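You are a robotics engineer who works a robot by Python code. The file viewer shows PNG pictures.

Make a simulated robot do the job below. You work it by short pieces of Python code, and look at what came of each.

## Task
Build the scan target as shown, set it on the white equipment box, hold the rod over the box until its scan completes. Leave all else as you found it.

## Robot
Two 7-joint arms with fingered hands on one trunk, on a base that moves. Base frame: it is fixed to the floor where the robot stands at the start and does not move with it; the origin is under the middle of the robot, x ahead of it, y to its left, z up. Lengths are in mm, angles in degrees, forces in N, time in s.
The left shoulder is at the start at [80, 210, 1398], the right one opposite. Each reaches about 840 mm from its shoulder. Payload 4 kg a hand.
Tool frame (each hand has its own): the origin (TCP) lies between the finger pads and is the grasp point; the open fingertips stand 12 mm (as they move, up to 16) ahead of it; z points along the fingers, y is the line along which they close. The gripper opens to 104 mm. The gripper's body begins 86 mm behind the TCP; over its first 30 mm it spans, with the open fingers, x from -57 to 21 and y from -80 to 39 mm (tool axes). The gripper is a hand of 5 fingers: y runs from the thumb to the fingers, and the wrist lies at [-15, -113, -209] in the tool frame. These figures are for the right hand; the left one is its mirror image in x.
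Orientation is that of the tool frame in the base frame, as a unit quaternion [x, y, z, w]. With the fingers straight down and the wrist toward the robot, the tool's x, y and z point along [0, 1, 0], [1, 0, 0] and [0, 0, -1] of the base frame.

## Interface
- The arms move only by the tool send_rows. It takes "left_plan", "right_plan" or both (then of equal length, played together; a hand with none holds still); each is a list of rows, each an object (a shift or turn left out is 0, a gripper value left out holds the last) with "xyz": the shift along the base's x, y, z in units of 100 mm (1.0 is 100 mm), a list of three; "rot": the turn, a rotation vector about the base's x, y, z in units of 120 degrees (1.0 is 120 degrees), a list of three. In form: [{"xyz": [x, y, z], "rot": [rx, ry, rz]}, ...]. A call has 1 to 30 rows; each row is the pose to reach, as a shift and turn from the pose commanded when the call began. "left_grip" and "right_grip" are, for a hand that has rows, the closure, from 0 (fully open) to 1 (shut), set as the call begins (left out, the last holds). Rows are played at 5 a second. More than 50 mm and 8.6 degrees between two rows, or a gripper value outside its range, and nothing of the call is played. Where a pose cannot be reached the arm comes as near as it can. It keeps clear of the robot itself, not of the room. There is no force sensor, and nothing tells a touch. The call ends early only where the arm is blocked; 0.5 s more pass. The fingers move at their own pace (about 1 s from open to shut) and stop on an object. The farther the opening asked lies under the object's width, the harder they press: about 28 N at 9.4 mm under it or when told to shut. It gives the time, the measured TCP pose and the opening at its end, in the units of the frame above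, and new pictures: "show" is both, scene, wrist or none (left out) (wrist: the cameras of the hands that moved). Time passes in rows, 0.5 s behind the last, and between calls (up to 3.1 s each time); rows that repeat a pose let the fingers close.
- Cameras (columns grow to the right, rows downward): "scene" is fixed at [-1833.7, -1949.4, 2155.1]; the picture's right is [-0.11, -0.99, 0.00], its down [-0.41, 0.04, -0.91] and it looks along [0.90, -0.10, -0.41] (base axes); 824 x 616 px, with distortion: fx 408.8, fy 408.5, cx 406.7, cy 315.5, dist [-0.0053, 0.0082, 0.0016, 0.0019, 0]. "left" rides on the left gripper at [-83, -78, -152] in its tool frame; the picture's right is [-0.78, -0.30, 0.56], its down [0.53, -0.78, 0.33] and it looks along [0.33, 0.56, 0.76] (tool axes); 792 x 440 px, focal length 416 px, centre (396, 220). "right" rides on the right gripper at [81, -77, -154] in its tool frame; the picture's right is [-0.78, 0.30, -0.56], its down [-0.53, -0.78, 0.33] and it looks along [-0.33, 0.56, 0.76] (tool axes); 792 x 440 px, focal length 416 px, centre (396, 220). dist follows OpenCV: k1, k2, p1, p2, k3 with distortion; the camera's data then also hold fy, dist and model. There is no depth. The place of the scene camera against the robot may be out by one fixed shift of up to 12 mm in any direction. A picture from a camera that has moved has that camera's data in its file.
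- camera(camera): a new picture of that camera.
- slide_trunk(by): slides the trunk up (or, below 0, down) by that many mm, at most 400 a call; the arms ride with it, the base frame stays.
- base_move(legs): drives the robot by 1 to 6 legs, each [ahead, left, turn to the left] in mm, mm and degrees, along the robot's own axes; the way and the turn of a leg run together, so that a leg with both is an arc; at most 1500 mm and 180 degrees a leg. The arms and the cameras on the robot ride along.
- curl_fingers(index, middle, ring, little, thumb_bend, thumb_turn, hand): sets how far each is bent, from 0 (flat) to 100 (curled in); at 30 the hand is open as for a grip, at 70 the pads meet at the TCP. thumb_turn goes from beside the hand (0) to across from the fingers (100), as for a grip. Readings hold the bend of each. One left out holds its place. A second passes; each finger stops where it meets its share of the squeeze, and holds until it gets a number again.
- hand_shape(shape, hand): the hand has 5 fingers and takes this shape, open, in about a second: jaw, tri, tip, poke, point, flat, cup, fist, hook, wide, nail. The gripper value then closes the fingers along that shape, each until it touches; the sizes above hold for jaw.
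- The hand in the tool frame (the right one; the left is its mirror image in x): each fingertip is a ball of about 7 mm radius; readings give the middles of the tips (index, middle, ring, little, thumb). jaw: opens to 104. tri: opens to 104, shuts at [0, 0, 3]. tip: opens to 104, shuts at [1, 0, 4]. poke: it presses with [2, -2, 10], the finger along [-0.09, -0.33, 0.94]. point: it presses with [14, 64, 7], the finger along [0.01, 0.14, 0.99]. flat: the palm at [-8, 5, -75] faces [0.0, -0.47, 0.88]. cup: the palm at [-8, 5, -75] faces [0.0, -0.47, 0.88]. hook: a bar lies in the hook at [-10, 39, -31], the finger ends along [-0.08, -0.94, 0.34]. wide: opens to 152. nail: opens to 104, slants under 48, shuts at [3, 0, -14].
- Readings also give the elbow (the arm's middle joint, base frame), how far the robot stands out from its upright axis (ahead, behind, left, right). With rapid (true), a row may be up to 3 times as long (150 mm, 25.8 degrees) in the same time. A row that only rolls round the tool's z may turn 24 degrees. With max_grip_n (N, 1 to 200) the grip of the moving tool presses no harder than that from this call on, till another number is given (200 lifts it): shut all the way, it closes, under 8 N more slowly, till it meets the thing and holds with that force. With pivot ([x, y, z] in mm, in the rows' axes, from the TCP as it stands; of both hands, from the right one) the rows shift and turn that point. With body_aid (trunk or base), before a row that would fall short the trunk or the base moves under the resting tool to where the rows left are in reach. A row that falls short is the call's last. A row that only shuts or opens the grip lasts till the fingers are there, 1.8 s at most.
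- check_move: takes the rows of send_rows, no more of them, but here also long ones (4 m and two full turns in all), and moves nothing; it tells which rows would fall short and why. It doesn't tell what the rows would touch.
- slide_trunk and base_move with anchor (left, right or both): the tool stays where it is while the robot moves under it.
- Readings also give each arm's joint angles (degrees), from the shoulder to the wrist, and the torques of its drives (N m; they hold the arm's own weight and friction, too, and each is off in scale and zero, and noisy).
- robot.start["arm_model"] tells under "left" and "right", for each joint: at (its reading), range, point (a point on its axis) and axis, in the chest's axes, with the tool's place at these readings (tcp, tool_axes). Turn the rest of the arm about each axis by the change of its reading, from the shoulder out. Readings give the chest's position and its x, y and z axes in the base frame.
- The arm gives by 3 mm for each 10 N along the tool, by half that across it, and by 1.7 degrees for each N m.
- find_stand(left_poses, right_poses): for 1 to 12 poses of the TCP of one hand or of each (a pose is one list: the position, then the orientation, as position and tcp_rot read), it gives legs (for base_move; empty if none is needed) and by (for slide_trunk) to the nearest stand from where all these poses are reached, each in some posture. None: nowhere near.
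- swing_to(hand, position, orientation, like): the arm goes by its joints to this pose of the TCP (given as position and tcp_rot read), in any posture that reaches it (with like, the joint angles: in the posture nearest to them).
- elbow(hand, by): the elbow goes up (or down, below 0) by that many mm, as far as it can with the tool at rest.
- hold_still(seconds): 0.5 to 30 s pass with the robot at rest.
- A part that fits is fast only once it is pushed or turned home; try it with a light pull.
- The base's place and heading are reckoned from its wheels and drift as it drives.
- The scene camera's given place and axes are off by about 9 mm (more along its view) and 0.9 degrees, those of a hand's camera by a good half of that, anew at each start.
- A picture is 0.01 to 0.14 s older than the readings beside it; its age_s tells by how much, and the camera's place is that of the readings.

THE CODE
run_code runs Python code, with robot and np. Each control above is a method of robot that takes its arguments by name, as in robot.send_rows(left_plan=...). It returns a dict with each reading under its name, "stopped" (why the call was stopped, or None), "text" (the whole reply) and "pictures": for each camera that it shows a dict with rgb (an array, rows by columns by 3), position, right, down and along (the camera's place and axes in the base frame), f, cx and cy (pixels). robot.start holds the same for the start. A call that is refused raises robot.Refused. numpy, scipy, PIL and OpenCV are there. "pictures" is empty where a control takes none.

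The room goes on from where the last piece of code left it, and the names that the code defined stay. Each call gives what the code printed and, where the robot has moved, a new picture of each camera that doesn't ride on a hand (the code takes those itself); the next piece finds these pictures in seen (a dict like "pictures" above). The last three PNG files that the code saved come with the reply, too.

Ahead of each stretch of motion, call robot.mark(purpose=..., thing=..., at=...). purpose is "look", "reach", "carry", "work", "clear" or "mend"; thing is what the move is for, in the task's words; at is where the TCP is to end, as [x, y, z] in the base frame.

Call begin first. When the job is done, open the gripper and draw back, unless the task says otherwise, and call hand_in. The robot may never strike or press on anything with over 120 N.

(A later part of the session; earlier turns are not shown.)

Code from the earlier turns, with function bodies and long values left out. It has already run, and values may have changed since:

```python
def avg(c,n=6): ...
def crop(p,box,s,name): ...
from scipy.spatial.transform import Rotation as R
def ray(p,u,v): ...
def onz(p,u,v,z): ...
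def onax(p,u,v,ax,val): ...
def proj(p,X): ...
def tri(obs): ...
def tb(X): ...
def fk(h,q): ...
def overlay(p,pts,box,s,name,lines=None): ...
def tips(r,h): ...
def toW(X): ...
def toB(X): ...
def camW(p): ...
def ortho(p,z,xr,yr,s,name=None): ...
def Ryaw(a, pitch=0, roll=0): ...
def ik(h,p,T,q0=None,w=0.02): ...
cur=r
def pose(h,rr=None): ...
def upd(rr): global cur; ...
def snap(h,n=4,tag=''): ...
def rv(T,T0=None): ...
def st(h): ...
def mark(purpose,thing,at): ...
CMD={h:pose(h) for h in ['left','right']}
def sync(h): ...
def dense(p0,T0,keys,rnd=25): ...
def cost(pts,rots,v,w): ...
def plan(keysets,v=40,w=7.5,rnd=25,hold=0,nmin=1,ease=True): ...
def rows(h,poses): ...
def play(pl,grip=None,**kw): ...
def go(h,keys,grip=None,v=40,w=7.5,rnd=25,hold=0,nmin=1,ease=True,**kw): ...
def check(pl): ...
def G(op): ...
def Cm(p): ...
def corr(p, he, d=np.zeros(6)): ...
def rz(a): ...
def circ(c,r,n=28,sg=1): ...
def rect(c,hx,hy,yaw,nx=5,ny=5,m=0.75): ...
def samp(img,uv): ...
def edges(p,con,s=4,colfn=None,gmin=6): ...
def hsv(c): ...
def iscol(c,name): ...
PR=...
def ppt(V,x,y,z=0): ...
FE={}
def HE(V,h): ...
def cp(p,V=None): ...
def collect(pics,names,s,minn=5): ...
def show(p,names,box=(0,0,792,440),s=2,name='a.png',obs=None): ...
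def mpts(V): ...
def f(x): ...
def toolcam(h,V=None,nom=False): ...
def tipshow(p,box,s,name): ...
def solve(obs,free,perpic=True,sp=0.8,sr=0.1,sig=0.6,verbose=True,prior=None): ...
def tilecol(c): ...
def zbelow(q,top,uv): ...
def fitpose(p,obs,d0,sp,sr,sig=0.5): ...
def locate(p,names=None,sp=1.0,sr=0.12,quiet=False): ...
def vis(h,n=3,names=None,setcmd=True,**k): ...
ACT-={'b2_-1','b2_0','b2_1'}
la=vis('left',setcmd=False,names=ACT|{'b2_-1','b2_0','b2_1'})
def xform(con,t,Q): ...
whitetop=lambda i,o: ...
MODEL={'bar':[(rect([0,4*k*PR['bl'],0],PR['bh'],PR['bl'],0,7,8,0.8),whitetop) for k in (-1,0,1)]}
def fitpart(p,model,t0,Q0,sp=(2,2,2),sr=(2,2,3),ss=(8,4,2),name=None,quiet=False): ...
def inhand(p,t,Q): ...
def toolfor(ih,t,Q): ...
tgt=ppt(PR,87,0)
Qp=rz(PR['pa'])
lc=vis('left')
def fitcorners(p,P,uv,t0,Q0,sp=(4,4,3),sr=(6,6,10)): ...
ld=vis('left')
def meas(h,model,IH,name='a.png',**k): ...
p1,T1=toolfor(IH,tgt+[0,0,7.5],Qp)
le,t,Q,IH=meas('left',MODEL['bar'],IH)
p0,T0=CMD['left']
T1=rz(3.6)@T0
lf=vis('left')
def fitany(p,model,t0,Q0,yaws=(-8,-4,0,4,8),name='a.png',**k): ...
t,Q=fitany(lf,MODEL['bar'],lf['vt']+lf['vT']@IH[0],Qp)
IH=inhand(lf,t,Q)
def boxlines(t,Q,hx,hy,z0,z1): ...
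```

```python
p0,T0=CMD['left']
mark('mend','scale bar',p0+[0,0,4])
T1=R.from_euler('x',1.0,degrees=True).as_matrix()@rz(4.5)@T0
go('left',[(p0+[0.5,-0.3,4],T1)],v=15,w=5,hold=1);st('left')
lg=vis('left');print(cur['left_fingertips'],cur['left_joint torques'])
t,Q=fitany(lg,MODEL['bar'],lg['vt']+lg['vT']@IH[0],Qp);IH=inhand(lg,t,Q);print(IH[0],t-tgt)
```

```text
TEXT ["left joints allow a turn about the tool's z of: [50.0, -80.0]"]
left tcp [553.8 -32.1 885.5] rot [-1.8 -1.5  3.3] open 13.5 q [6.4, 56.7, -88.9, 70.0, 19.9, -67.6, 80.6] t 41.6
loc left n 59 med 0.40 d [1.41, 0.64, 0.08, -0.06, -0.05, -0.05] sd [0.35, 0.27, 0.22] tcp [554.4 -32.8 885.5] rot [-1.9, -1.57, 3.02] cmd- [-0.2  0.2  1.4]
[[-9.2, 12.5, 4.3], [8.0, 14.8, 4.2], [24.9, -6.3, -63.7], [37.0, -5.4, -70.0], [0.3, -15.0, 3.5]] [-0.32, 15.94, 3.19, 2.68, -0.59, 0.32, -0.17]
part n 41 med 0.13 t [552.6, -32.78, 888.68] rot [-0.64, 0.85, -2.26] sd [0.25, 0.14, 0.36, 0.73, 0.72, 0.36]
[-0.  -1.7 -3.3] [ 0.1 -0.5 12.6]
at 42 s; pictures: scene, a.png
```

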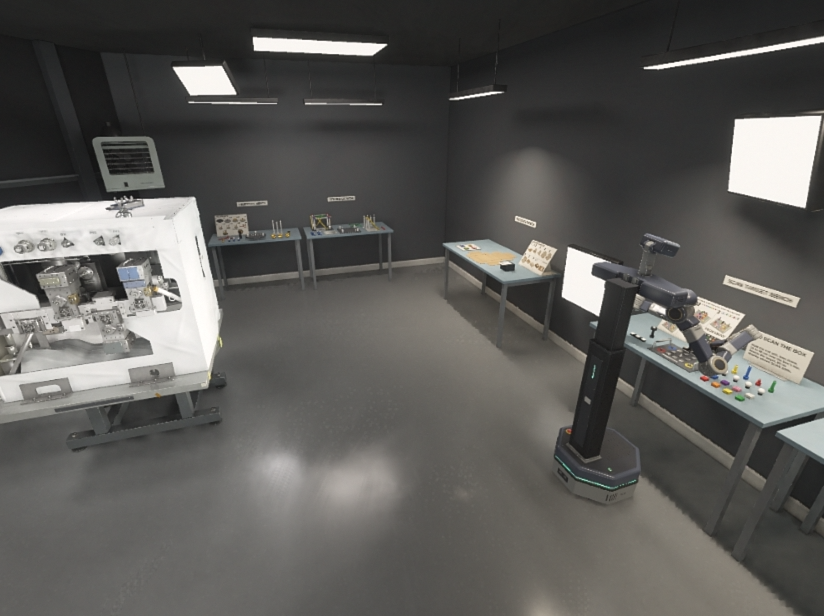

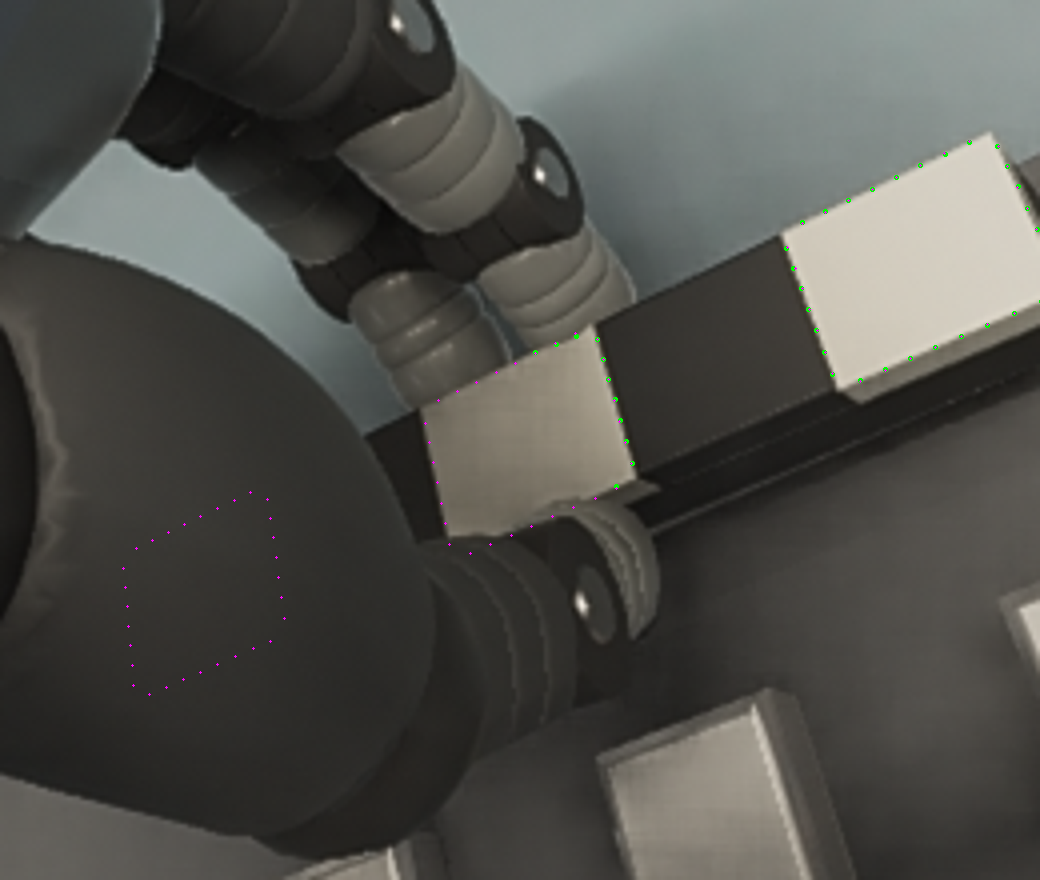

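```python
p1,T1=toolfor(IH,tgt+[0,0,0.5],Qp)
p0,T0=CMD['left']
mark('work','scale bar',p1)
play({'left':[(np.r_[p1[:2],p0[2]-1],T1),(np.r_[p1[:2],p0[2]-4],T1),(np.r_[p1[:2],p0[2]-8],T1),(p1,T1)]});st('left')
lh=vis('left',setcmd=False);print(cur['left_fingertips'],cur['left_joint torques'],cur['chest position'])
t,Q=fitany(lh,MODEL['bar'],lh['vt']+lh['vT']@IH[0],Qp,yaws=(0,));IH=inhand(lh,t,Q);print(IH[0],t-tgt)
```

```text
TEXT ["left joints allow a turn about the tool's z of: [50.0, -70.0]"]
left tcp [553.4 -32.3 874.9] rot [-1.2 -2.3  4. ] open 13.5 q [5.4, 55.7, -89.3, 68.5, 17.7, -67.6, 82.4] t 42.9
loc left n 63 med 0.51 d [0.26, 0.96, 1.16, -0.05, -0.03, -0.0] sd [0.33, 0.24, 0.21] tcp [553.9 -32.  875. ] rot [-1.1, -2.31, 3.97] cmd- [ 0.5 -0.2 -1.6]
[[-9.2, 12.5, 4.3], [8.0, 14.8, 4.2], [24.7, -5.5, -65.0], [37.6, -4.6, -69.7], [0.3, -15.0, 3.5]] [-0.42, 15.2, 2.81, 1.98, -0.47, -0.05, -0.26] [86.2, -3486.2, 1298.4]
part n 42 med 0.13 t [552.29, -32.09, 878.32] rot [-0.51, 0.74, -1.31] sd [0.22, 0.15, 0.35, 0.7, 0.67, 0.35]
[-0.  -1.4 -3.4] [-0.2  0.2  2.2]
at 43 s; pictures: scene, a.png
```

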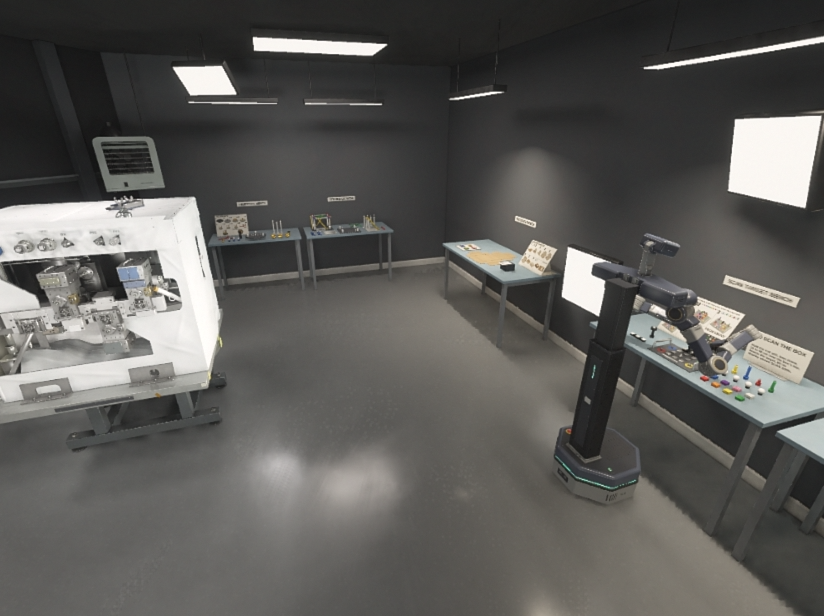

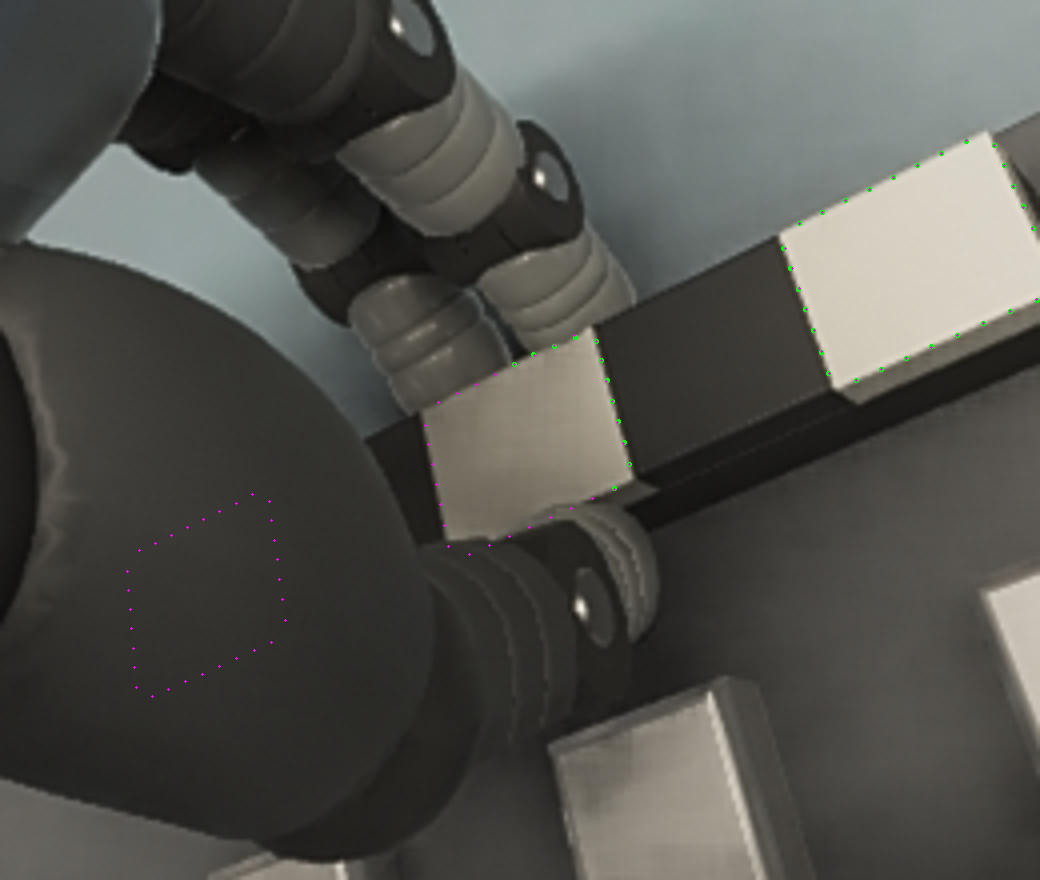

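```python
p0,T0=CMD['left']
play({'left':[(p0,T0),(p0-[0,0,2],T0),(p0-[0,0,4],T0),(p0-[0,0,6],T0)]},{'left':G(6)});st('left')
li=vis('left',setcmd=False);print(cur['left_fingertips'],cur['left_joint torques'],cur['chest position'])
t,Q=fitany(li,MODEL['bar'],t-[0,0,1],Qp,yaws=(0,));IH=inhand(li,t,Q);print(IH[0],t-tgt)
```

```text
TEXT ["left joints allow a turn about the tool's z of: [50.0, -70.0]"]
left tcp [554.1 -33.  873.6] rot [-1.2 -2.4  4.1] open 12.1 q [5.0, 55.4, -89.1, 67.7, 17.4, -67.0, 82.4] t 44.2
loc left n 68 med 0.44 d [0.23, 1.31, 2.02, -0.09, -0.11, 0.01] sd [0.3, 0.22, 0.2] tcp [554.1 -32.8 872.9] rot [-1.23, -2.6, 3.95] cmd- [ 0.3  0.6 -5.4]
[[-8.2, 11.8, 3.4], [7.5, 13.8, 2.7], [25.2, -4.3, -64.9], [36.4, -5.3, -71.0], [1.8, -13.4, 3.3]] [0.32, 11.54, 1.42, 0.37, -0.22, -0.44, -0.31] [85.0, -3486.0, 1299.4]
part n 39 med 0.14 t [551.98, -32.58, 877.38] rot [-0.97, 0.84, -1.35] sd [0.26, 0.15, 0.34, 0.69, 0.67, 0.36]
[ 0.3 -1.9 -4.6] [-0.5 -0.2  1.3]
at 44 s; pictures: scene, a.png
```

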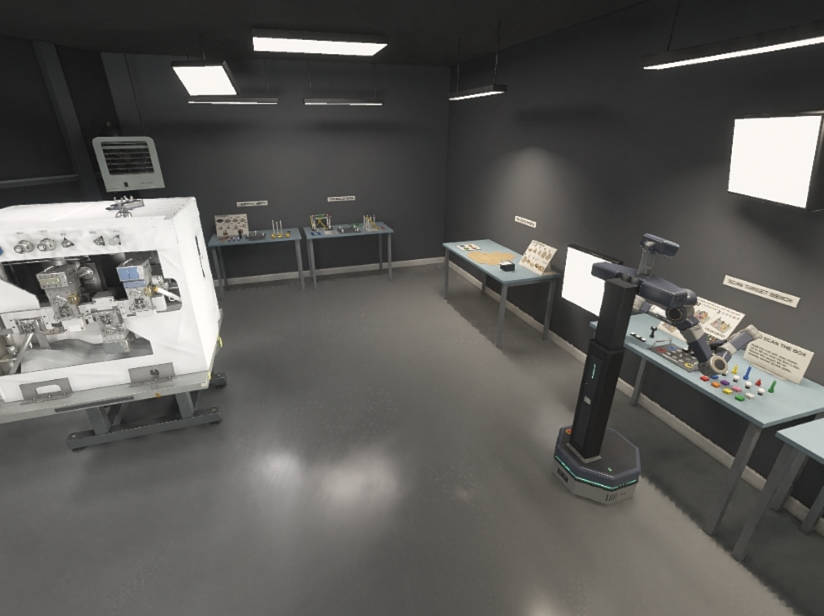

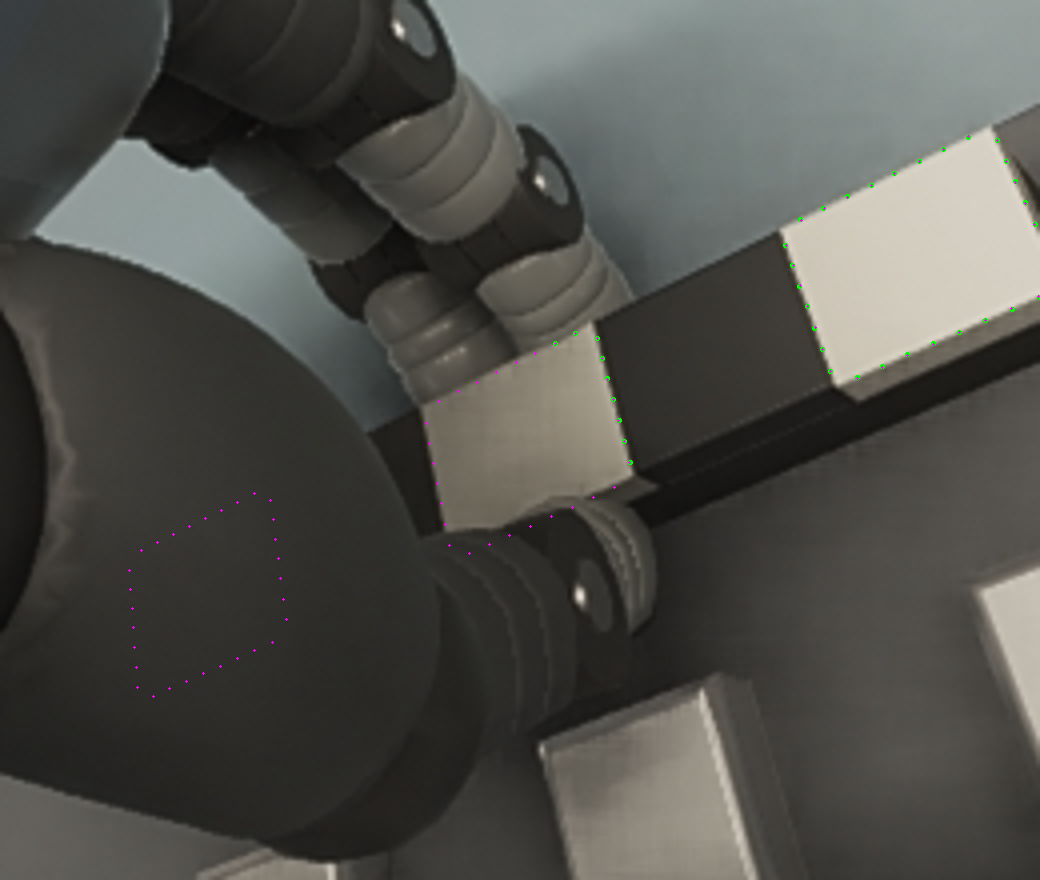

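```python
def seatz(p,model,tgt,Q0,z0=0.5,quiet=False):
    t,Q=fitpart(p,model,tgt+[0,0,z0],Q0,sp=(.15,.15,4),sr=(.3,.3,.3),ss=(6,3,2),quiet=True)
    if not quiet: print('seat height %.2f'%(t[2]-tgt[2]),(t-tgt)[:2].round(2).tolist())
    return t[2]-tgt[2]
seatz(lh,MODEL['bar'],tgt,Qp,2);seatz(li,MODEL['bar'],tgt,Qp)
p0,T0=CMD['left']
play({'left':[(p0-[0,0,2.5],T0),(p0-[0,0,5],T0)]});st('left')
lj=vis('left',setcmd=False);print(cur['left_fingertips'],cur['left_joint torques'],cur['chest position']);seatz(lj,MODEL['bar'],tgt,Qp)
z=lj['vt'][2]
play({'left':[(np.r_[p0[:2],z-3],T0),(np.r_[p0[:2],z+1],T0),(np.r_[p0[:2],z+4.5],T0)]});st('left')
lk=vis('left',setcmd=False);print(cur['left_fingertips'],cur['left_joint torques'],cur['chest position']);seatz(lk,MODEL['bar'],tgt,Qp)
crop(lj,(330,180,700,420),3.5,'a.png');crop(lk,(330,180,700,420),3.5,'b.png')
```

```text
seat height 2.18 [-0.09, 0.26]
seat height 0.91 [-0.06, -0.02]
TEXT ["left joints allow a turn about the tool's z of: [50.0, -70.0]"]
left tcp [554.8 -33.3 872.6] rot [-1.3 -2.5  4.1] open 13.0 q [4.8, 55.2, -89.0, 67.1, 17.2, -66.5, 82.3] t 45.1
loc left n 62 med 0.43 d [0.22, 1.24, 0.47, -0.06, -0.02, -0.08] sd [0.32, 0.22, 0.2] tcp [554.4 -33.4 871.9] rot [-1.26, -2.6, 3.91] cmd- [-0.1  1.1 -9.5]
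[[-8.2, 11.8, 3.4], [9.3, 13.2, 2.7], [25.2, -4.3, -64.9], [36.4, -5.3, -71.0], [1.8, -13.4, 3.3]] [0.58, 8.69, 0.16, -0.7, 0.19, -0.7, -0.32] [85.9, -3484.3, 1298.7]
seat height 0.91 [-0.06, -0.04]
TEXT ["left joints allow a turn about the tool's z of: [50.0, -80.0]"]
left tcp [555.9 -31.9 875.3] rot [-1.2 -2.2  4.1] open 11.8 q [5.6, 56.0, -89.8, 68.7, 18.1, -67.6, 82.7] t 46.2
loc left n 68 med 0.51 d [0.74, 0.78, 0.79, -0.12, -0.12, -0.1] sd [0.31, 0.23, 0.2] tcp [554.1 -32.4 874.5] rot [-1.07, -2.3, 3.85] cmd- [0.2 0.1 1.9]
[[-8.2, 11.8, 3.4], [9.1, 13.9, 3.4], [25.2, -4.3, -64.9], [36.4, -5.3, -71.0], [0.9, -13.9, 3.1]] [0.81, 17.92, 3.71, 3.13, -1.03, -0.53, -0.16] [84.9, -3487.3, 1297.8]
seat height 1.05 [-0.06, 0.04]
at 46 s; pictures: scene, a.png, b.png
```

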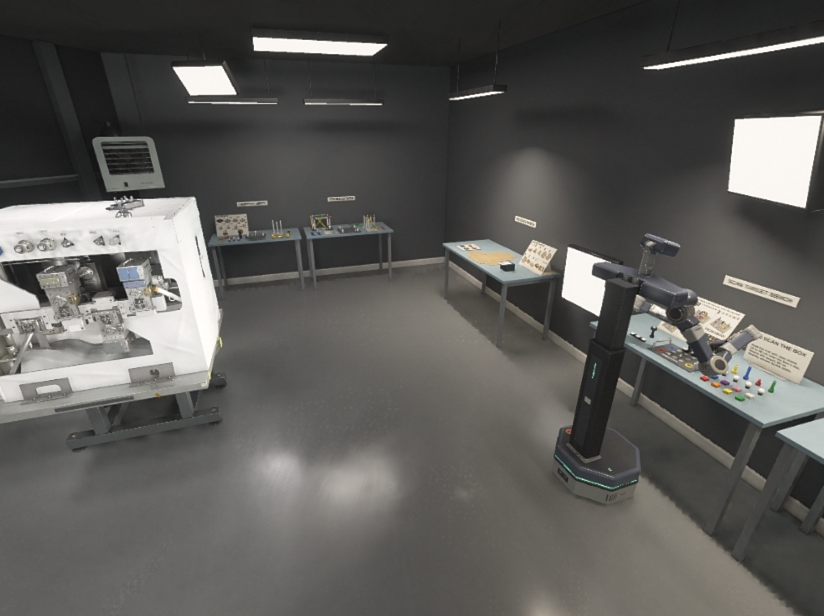

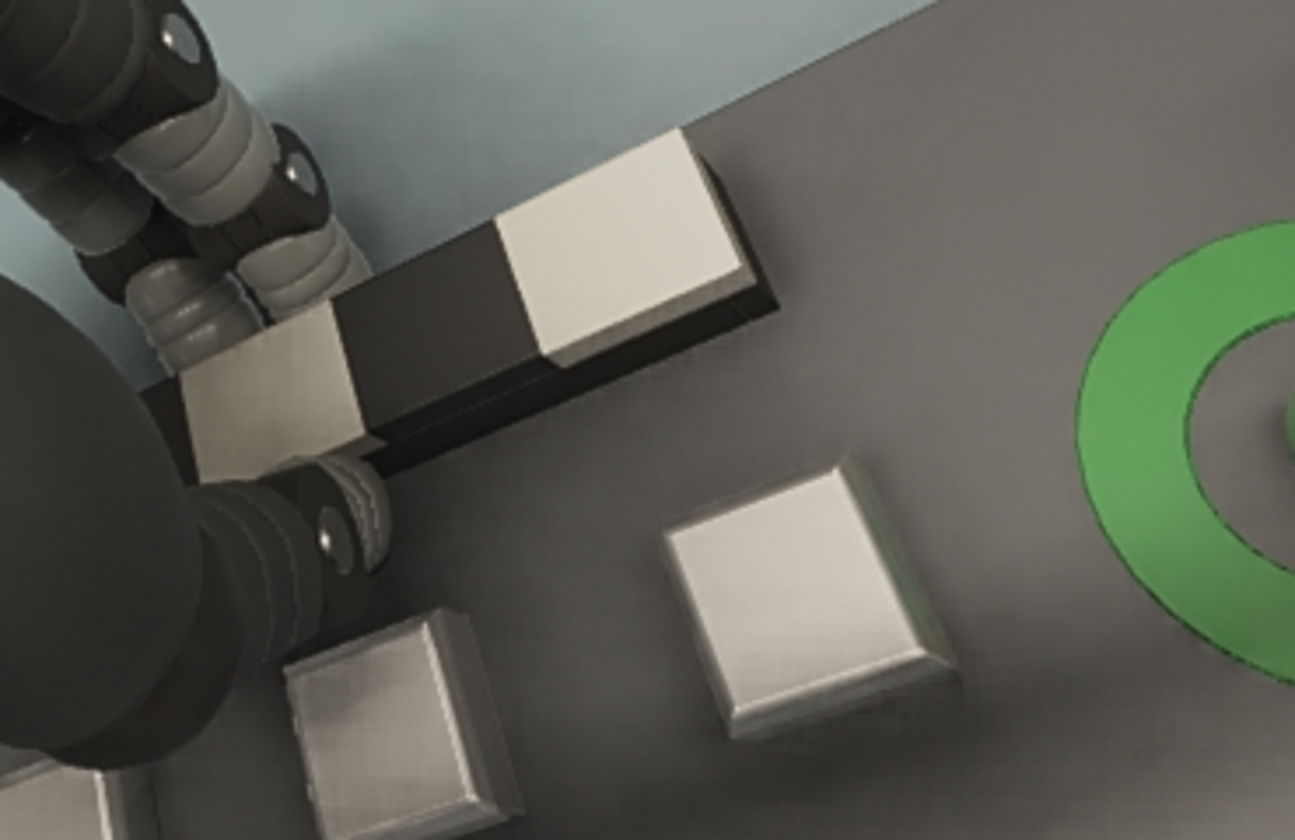

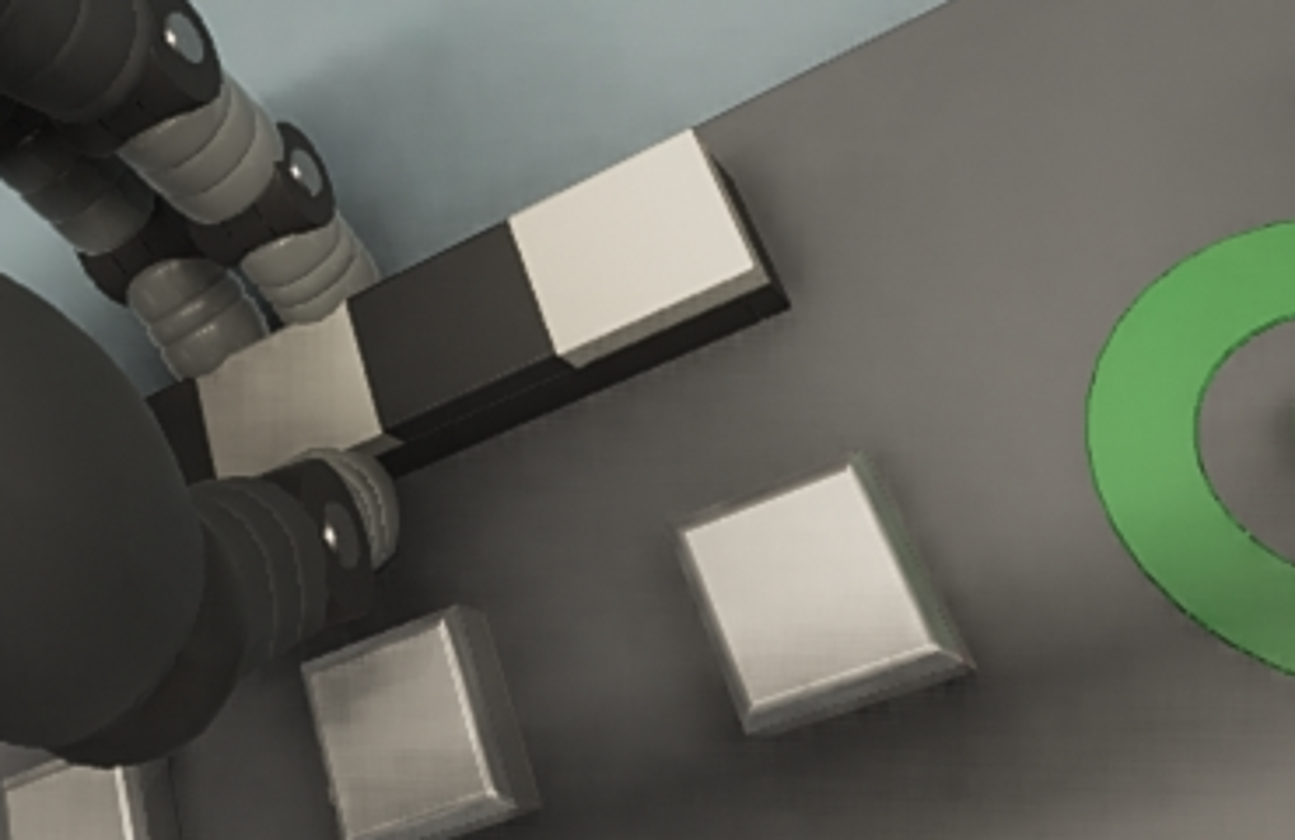

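```python
SEAT=877.0
ACT-={'rail1'}
for k in (-1,0,1):
    FE['pb1_%d'%k]=(lambda V,k=k:rect(ppt(V,87,4*k*V['bl'],SEAT-V['pz']),V['bh'],V['bl'],V['pa'],5,6),whitetop)
    ACT.add('pb1_%d'%k)
CMD['left']=(lk['vt']+[0,0,1.9],lk['vT']);p0,T0=CMD['left']
g=np.array([PR['b1x']+1.2,PR['b1y'],866.5]);Tg=Ryaw(3.5)
mark('clear','scale bar',p0+[0,0,60])
play({'left':[(p0-[0,0,1.5],T0)]},{'left':G(29)})
mark('reach','scale bar',g)
go('left',[(np.r_[p0[:2],945],T0),(np.r_[g[:2],945],Tg),(g+[0,0,22],Tg)],v=42,rnd=30);st('left')
lm=vis('left');show(lm,ACT,name='a.png')
rr=vis('right',setcmd=False);show(rr,ACT,(280,0,650,300),3,name='b.png')
```

```text
TEXT ["left joints allow a turn about the tool's z of: [50.0, -80.0]"]
TEXT ["left joints allow a turn about the tool's z of: [40.0, -80.0]"]
left tcp [433.6 262.1 890.3] rot [-0.1  0.   4.1] open 27.3 q [79.2, 61.0, -119.3, 109.1, 19.1, -53.1, 61.1] t 50.0
loc left n 58 med 0.17 d [-1.49, 0.59, 0.29, 0.03, 0.05, -0.0] sd [0.29, 0.35, 0.31] tcp [431.9 261.  889.7] rot [-0.1, -0.01, 4.06] cmd- [ 0.5 -1.1 -1.2]
loc right n 315 med 0.24 d [-0.55, -0.8, 0.61, 0.04, -0.03, -0.1] sd [0.35, 0.17, 0.35] tcp [ 383.3 -261.7  991.2] rot [0.02, -0.11, 88.76] cmd- [-0.1 -0.   0.9]
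at 50 s; pictures: scene, a.png, b.png
```

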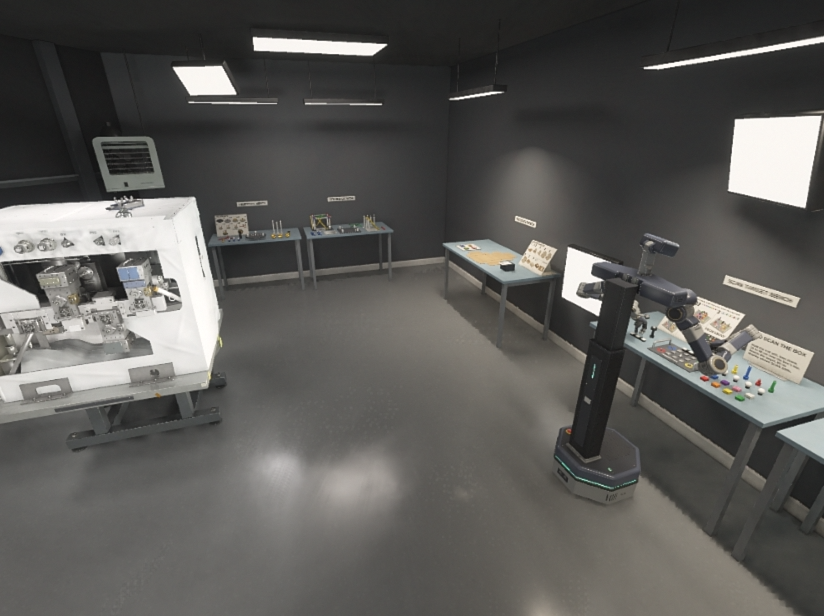

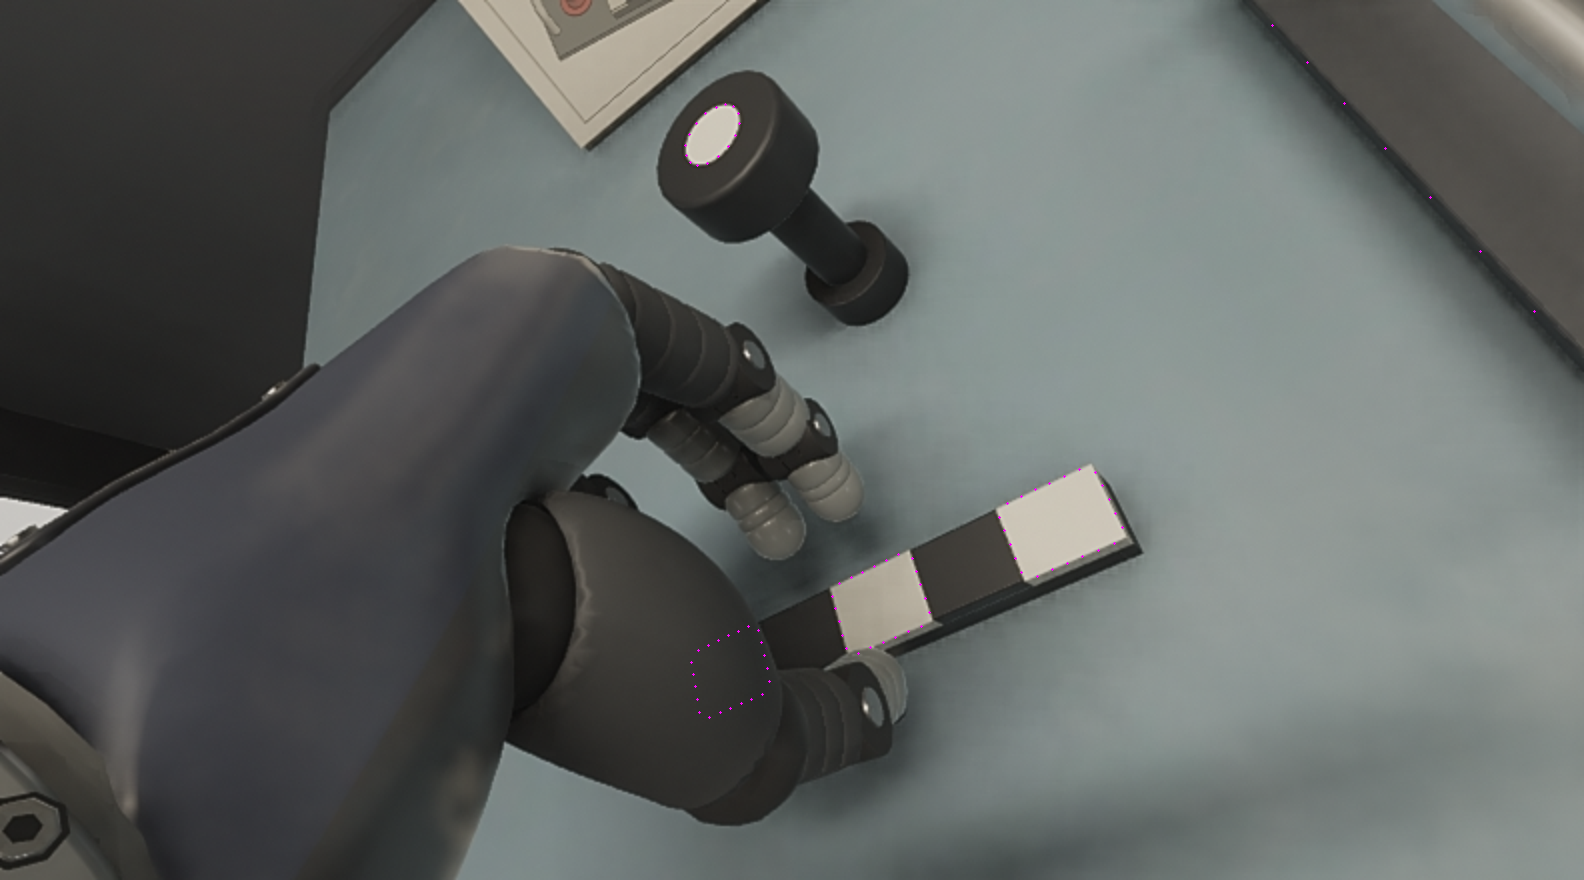

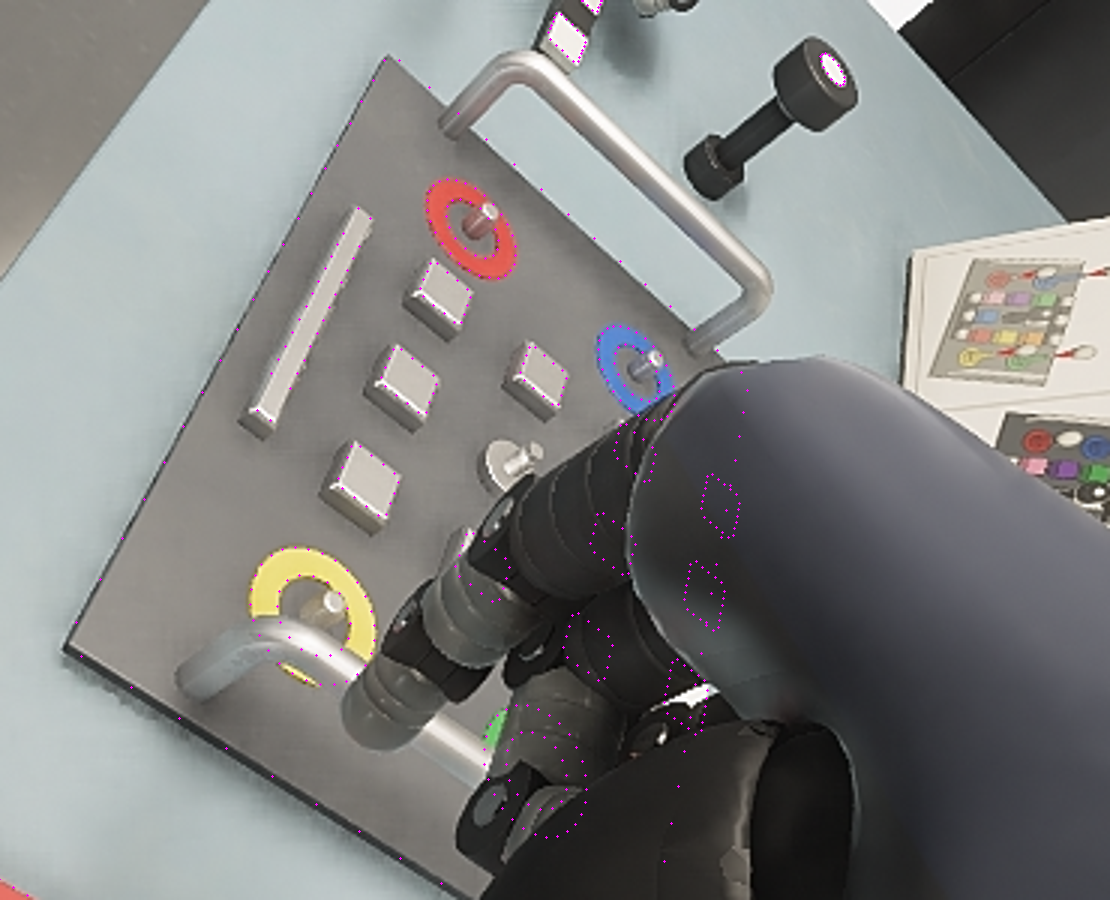

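```python
go('left',[(g,Tg)],v=12)
play({'left':[CMD['left']]},{'left':G(11)});st('left')
ACT-={'b1_-1','b1_0','b1_1'}
ln=vis('left',setcmd=False)
t,Q=fitany(ln,MODEL['bar'],np.array([PR['b1x'],PR['b1y'],PR['bz']]),Qp,name='b.png');IH=inhand(ln,t,Q);print(IH[0])
tgt=ppt(PR,-87,0);tgt[2]=SEAT
p1,T1=toolfor(IH,tgt+[0,0,17],Qp);print(p1,rv(T1))
if cur['left_opening']>11.5 and np.linalg.norm(rv(T1))<10:
    CMD['left']=(ln['vt'],ln['vT']);p0,T0=CMD['left']
    mark('carry','scale bar',p1)
    go('left',[(p0+[0,0,75],T0),(np.r_[p1[:2],945],T1),(p1,T1)],v=40,rnd=30);st('left')
    lo=vis('left')
    t,Q=fitany(lo,MODEL['bar'],lo['vt']+lo['vT']@IH[0],lo['vT']@IH[1]);IH=inhand(lo,t,Q);print(IH[0],t-tgt)
```

```text
TEXT ["left joints allow a turn about the tool's z of: [40.0, -90.0]"]
TEXT ["left joints allow a turn about the tool's z of: [40.0, -90.0]"]
left tcp [433.4 260.2 866.6] rot [-0.1  0.1  3.7] open 14.7 q [79.5, 58.2, -121.4, 105.5, 16.0, -50.2, 61.0] t 52.0
loc left n 16 med 0.16 d [-0.31, 0.17, 0.35, -0.0, -0.01, 0.01] sd [0.79, 0.45, 0.56] tcp [432.7 260.7 865.7] rot [-0.1, 0.13, 3.56] cmd- [-0.3 -0.8  0.8]
part n 44 med 0.09 t [431.64, 259.83, 868.44] rot [-0.66, 2.1, 1.21] sd [0.2, 0.15, 0.37, 0.73, 0.65, 0.35]
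[-0.8 -1.1 -2.7]
[379.7 -27.9 891.3] [ 0.5 -2.   1.2]
TEXT ["left joints allow a turn about the tool's z of: [80.0, -40.0]"]
left tcp [380.4 -30.8 892.9] rot [ 0.5 -2.   0.9] open 14.5 q [14.4, 40.2, -98.8, 100.6, 0.4, -92.2, 87.9] t 54.9
loc left n 175 med 0.22 d [-0.3, 0.06, -0.66, 0.01, -0.04, -0.18] sd [0.16, 0.26, 0.36] tcp [380.4 -30.6 891.9] rot [0.58, -2.17, 0.73] cmd- [-0.6  2.6 -0.6]
part n 39 med 0.07 t [378.71, -31.41, 894.65] rot [-0.41, -0.22, -1.74] sd [0.31, 0.15, 0.34, 0.73, 0.75, 0.38]
[-0.8 -1.6 -2.8] [ 0.2 -2.6 17.7]
at 55 s; pictures: scene, b.png, a.png
```

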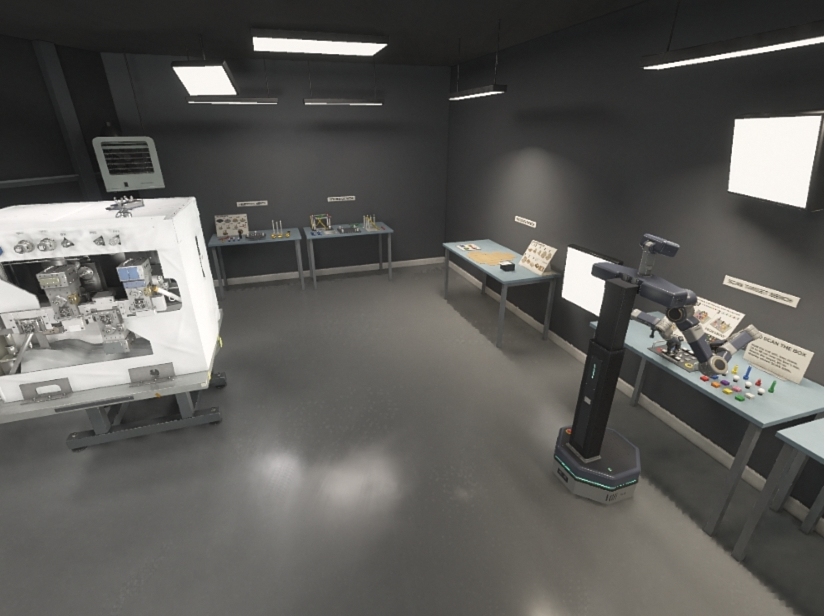

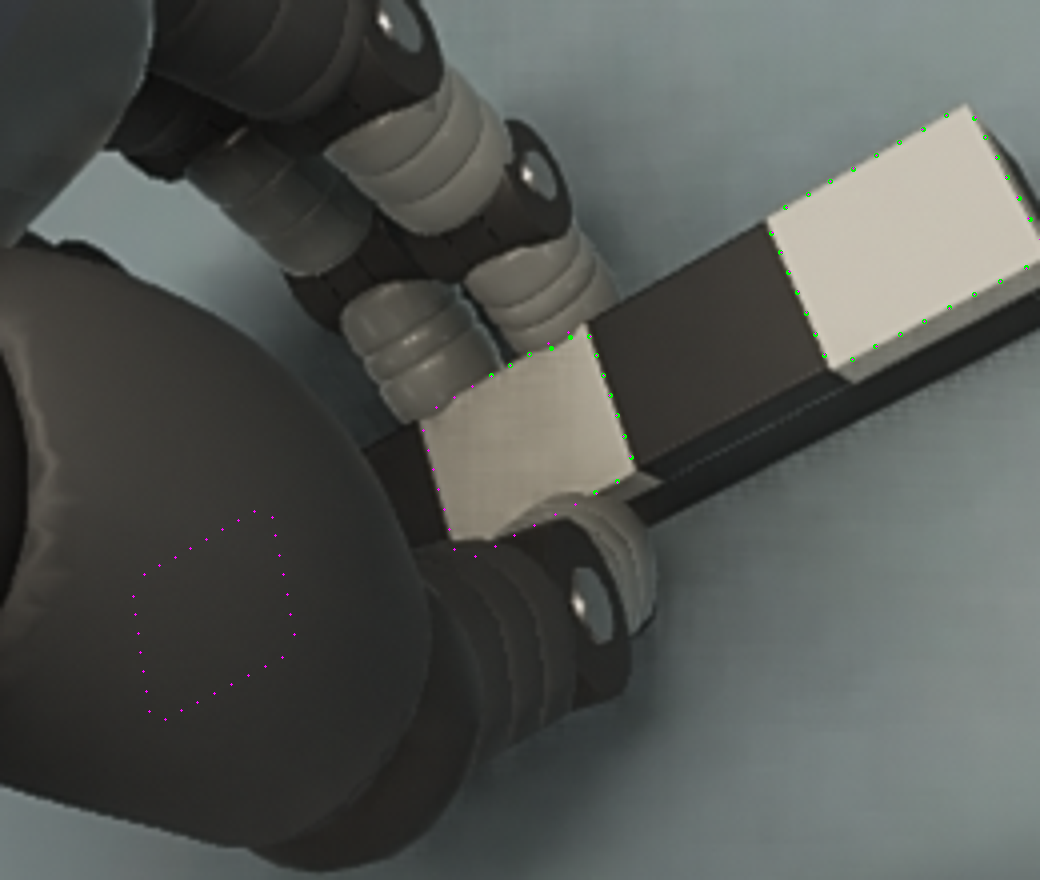

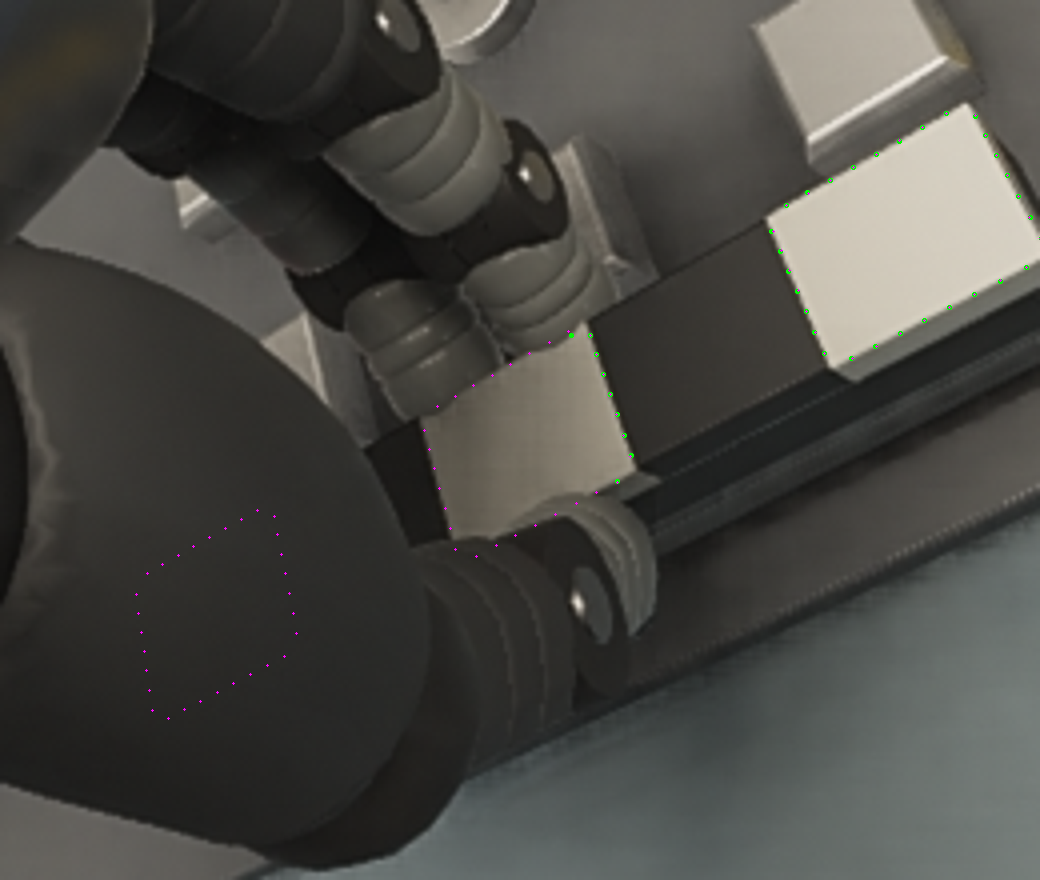

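```python
def lower(h,IH,tgt,Q,model,zs=(12,8,4,1),name='a.png'):
    p1,T1=toolfor(IH,tgt,Q)
    play({h:[(p1+[0,0,z],T1) for z in zs]})
    p=vis(h,setcmd=False);z=seatz(p,model,tgt,Q,1.5);print('tq',cur[h+'_joint torques'],'open',cur[h+'_opening'])
    return p,z
def presspull(h,tgt,Q,model,grip,depth=9,up=2.5,name='b.png'):
    p0,T0=CMD[h]
    play({h:[(p0-[0,0,z],T0) for z in (depth*.3,depth*.65,depth,depth)]},{h:grip})
    p=vis(h,setcmd=False,quiet=True);z1=seatz(p,model,tgt,Q,0);print('pressed: tq',cur[h+'_joint torques'],'tcp',p['vt'],'cmd',CMD[h][0],'open',cur[h+'_opening'])
    z=p['vt'][2]
    play({h:[(np.r_[p0[:2],z-2],T0),(np.r_[p0[:2],z+1.5+up],T0)]})
    p=vis(h,setcmd=False,quiet=True);z2=seatz(p,model,tgt,Q,0);print('pulled: tq',cur[h+'_joint torques'],'tcp',p['vt'],'cmd',CMD[h][0],'open',cur[h+'_opening'])
    crop(p,(250,140,600,420),3.5,name)
    return p,z1,z2
print(cur['left_joint torques'])
mark('work','scale bar',toolfor(IH,tgt,Qp)[0])
p,z=lower('left',IH,tgt,Qp,MODEL['bar'])
if z<3.5: p,z1,z2=presspull('left',tgt,Qp,MODEL['bar'],G(6))
```

```text
[0.02, 9.0, 2.3, 3.99, -0.66, 0.08, -0.15]
TEXT ["left joints allow a turn about the tool's z of: [80.0, -40.0]"]
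loc left n 150 med 0.24 d [0.14, 0.73, 0.08, 0.05, -0.18, -0.14] sd [0.16, 0.25, 0.34] tcp [380.2 -28.  875.1] rot [1.11, -2.37, 1.23] cmd- [-0.1  0.1  0.2]
seat height 1.30 [0.05, 0.11]
tq [-0.25, 8.32, 2.24, 3.33, -0.71, -0.16, -0.14] open 14.3
TEXT ["left joints allow a turn about the tool's z of: [90.0, -50.0]"]
seat height -0.57 [0.12, -0.22]
pressed: tq [0.0, 6.28, 0.63, 0.61, 0.07, 0.01, -0.19] tcp [380.5 -28.7 871.8] cmd [380.1 -27.9 866.3] open 12.5
TEXT ["left joints allow a turn about the tool's z of: [80.0, -40.0]"]
seat height -0.58 [0.13, -0.25]
pulled: tq [0.31, 9.0, 2.45, 4.13, -0.89, -0.63, -0.15] tcp [380.4 -28.1 873.4] cmd [380.1 -27.9 875.8] open 12.4
at 58 s; pictures: scene, b.png
```

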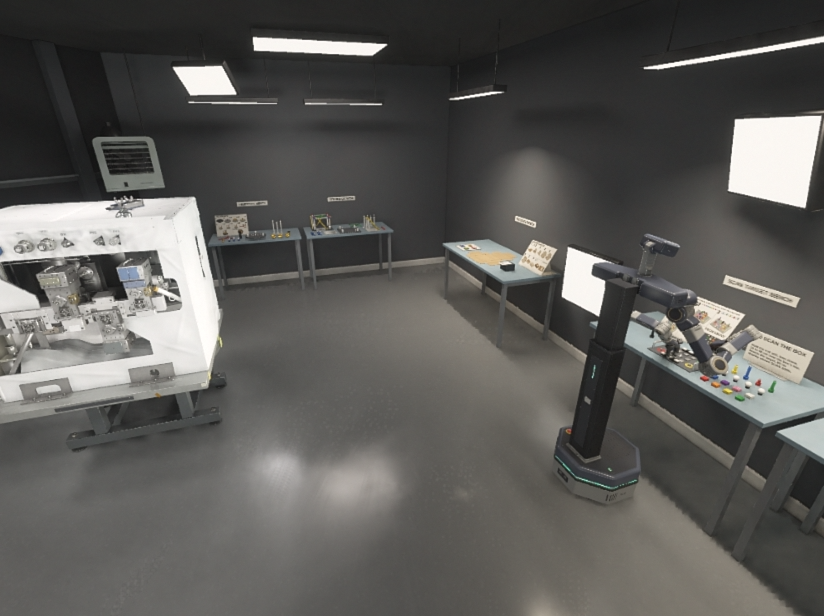

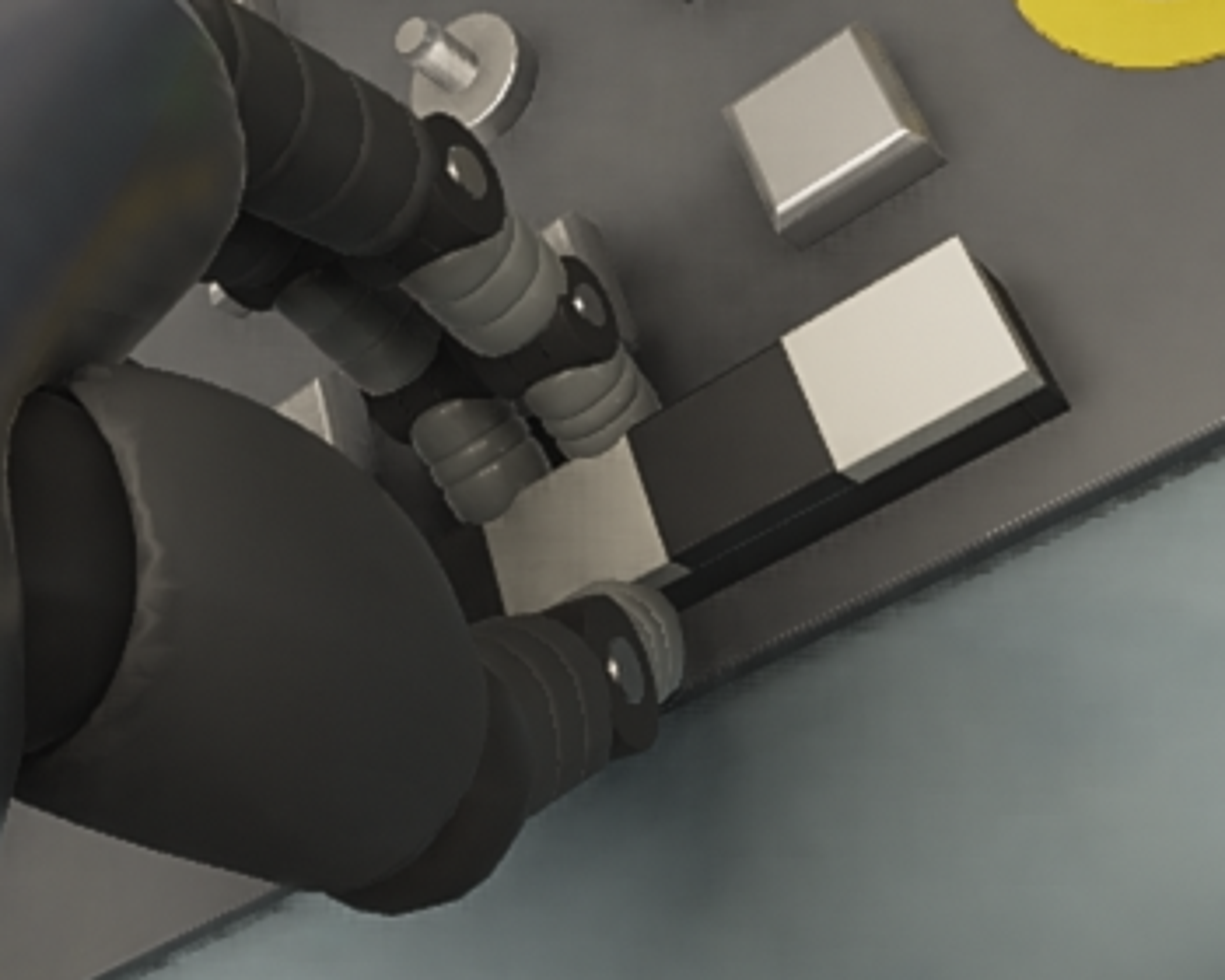

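```python
ACT-={'rail-1'}
for k in (-1,0,1):
    FE['pb2_%d'%k]=(lambda V,k=k:rect(ppt(V,-87,4*k*V['bl'],876.5-V['pz']),V['bh'],V['bl'],V['pa'],5,6),whitetop)
    ACT.add('pb2_%d'%k)
_play=play
def play(pl,grip=None,**kw):
    n=len(next(iter(pl.values())))
    for i in range(0,n,30):
        a={h+'_plan':rows(h,pl[h][i:i+30]) for h in pl}
        for h,g in (grip or {}).items(): a[h+'_grip']=float(g)
        rr=upd(robot.send_rows(**a,**kw))
        for h in pl: CMD[h]=pl[h][i:i+30][-1]
        extra=[l for l in rr['text'].split('\n') if not any(l.startswith(k) for k in ['clock','left_','right_','trunk travel','robot x','stands out','chest ','left joints allow','right joints allow'])]
        if extra: print('TEXT',extra)
        if rr['stopped']:
            for h in pl: sync(h)
            raise RuntimeError('stopped '+str(rr['stopped']))
    return rr
PR.update(yellowx=368.2,yellowy=-388.6,greenx=366.9,greeny=-453.6,whitex=436.8,whitey=-454.8,pinka=-1.15)
p0,T0=CMD['left'];mark('clear','scale bar',[480,240,1010])
play({'left':[(p0-[0,0,2],T0)]},{'left':G(28)})
TY=Ryaw(88.85)
g=np.array([PR['greenx'],PR['greeny'],865.8])
pl=plan({'left':[(np.r_[p0[:2],960],T0),((480,240,1010),Ryaw(0))],'right':[(np.r_[g[:2],950],TY),(g+[0,0,32],TY)]},rnd=30);check(pl)
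mark('reach','green tile',g)
play(pl,{'right':G(46)});st('right');st('left')
ra=vis('right',names=ACT|{'t_yellow','t_green','t_white'})
show(ra,ACT|{'t_yellow','t_green','t_white'},name='a.png')
lp=vis('left');show(lp,ACT,name='b.png')
```

```text
every row is in reach
left fingertips at the last pose, as now bent (base frame): [[421.0, -3921.0, 1006.0], [438.0, -3918.0, 1006.0], [448.0, -3891.0, 1074.0], [460.0, -3887.0, 1080.0], [420.0, -3880.0, 1007.0]]
right fingertips at the last pose, as now bent (base frame): [[-247.0, -3936.0, 893.0], [-280.0, -3952.0, 944.0], [-280.0, -3968.0, 952.0], [-279.0, -3979.0, 958.0], [-309.0, -3949.0, 894.0]]
right tcp [ 367.  -455.3  896.1] rot [-0.  -0.1 88.9] open 47.1 q [80.8, 54.7, -71.9, 58.2, 84.9, -100.4, -113.6] t 61.5
left tcp [ 479.9  240.9 1010.8] rot [-0.  -0.1  0.1] open 28.5 q [68.1, 60.6, -89.2, 112.9, 38.0, -73.6, 42.6] t 61.5
loc right n 219 med 0.21 d [0.4, 0.57, 1.77, -0.1, 0.15, -0.07] sd [0.25, 0.15, 0.33] tcp [ 367.7 -454.3  897.6] rot [0.08, 0.05, 88.77] cmd- [-0.8  0.7  0.2]
loc left n 67 med 0.20 d [-1.62, -0.13, 1.03, -0.16, -0.07, 0.1] sd [0.47, 0.53, 0.33] tcp [ 478.2  241.2 1011. ] rot [0.04, -0.19, 0.11] cmd- [ 1.8 -1.2 -1. ]
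at 61 s; pictures: scene, a.png, b.png
```

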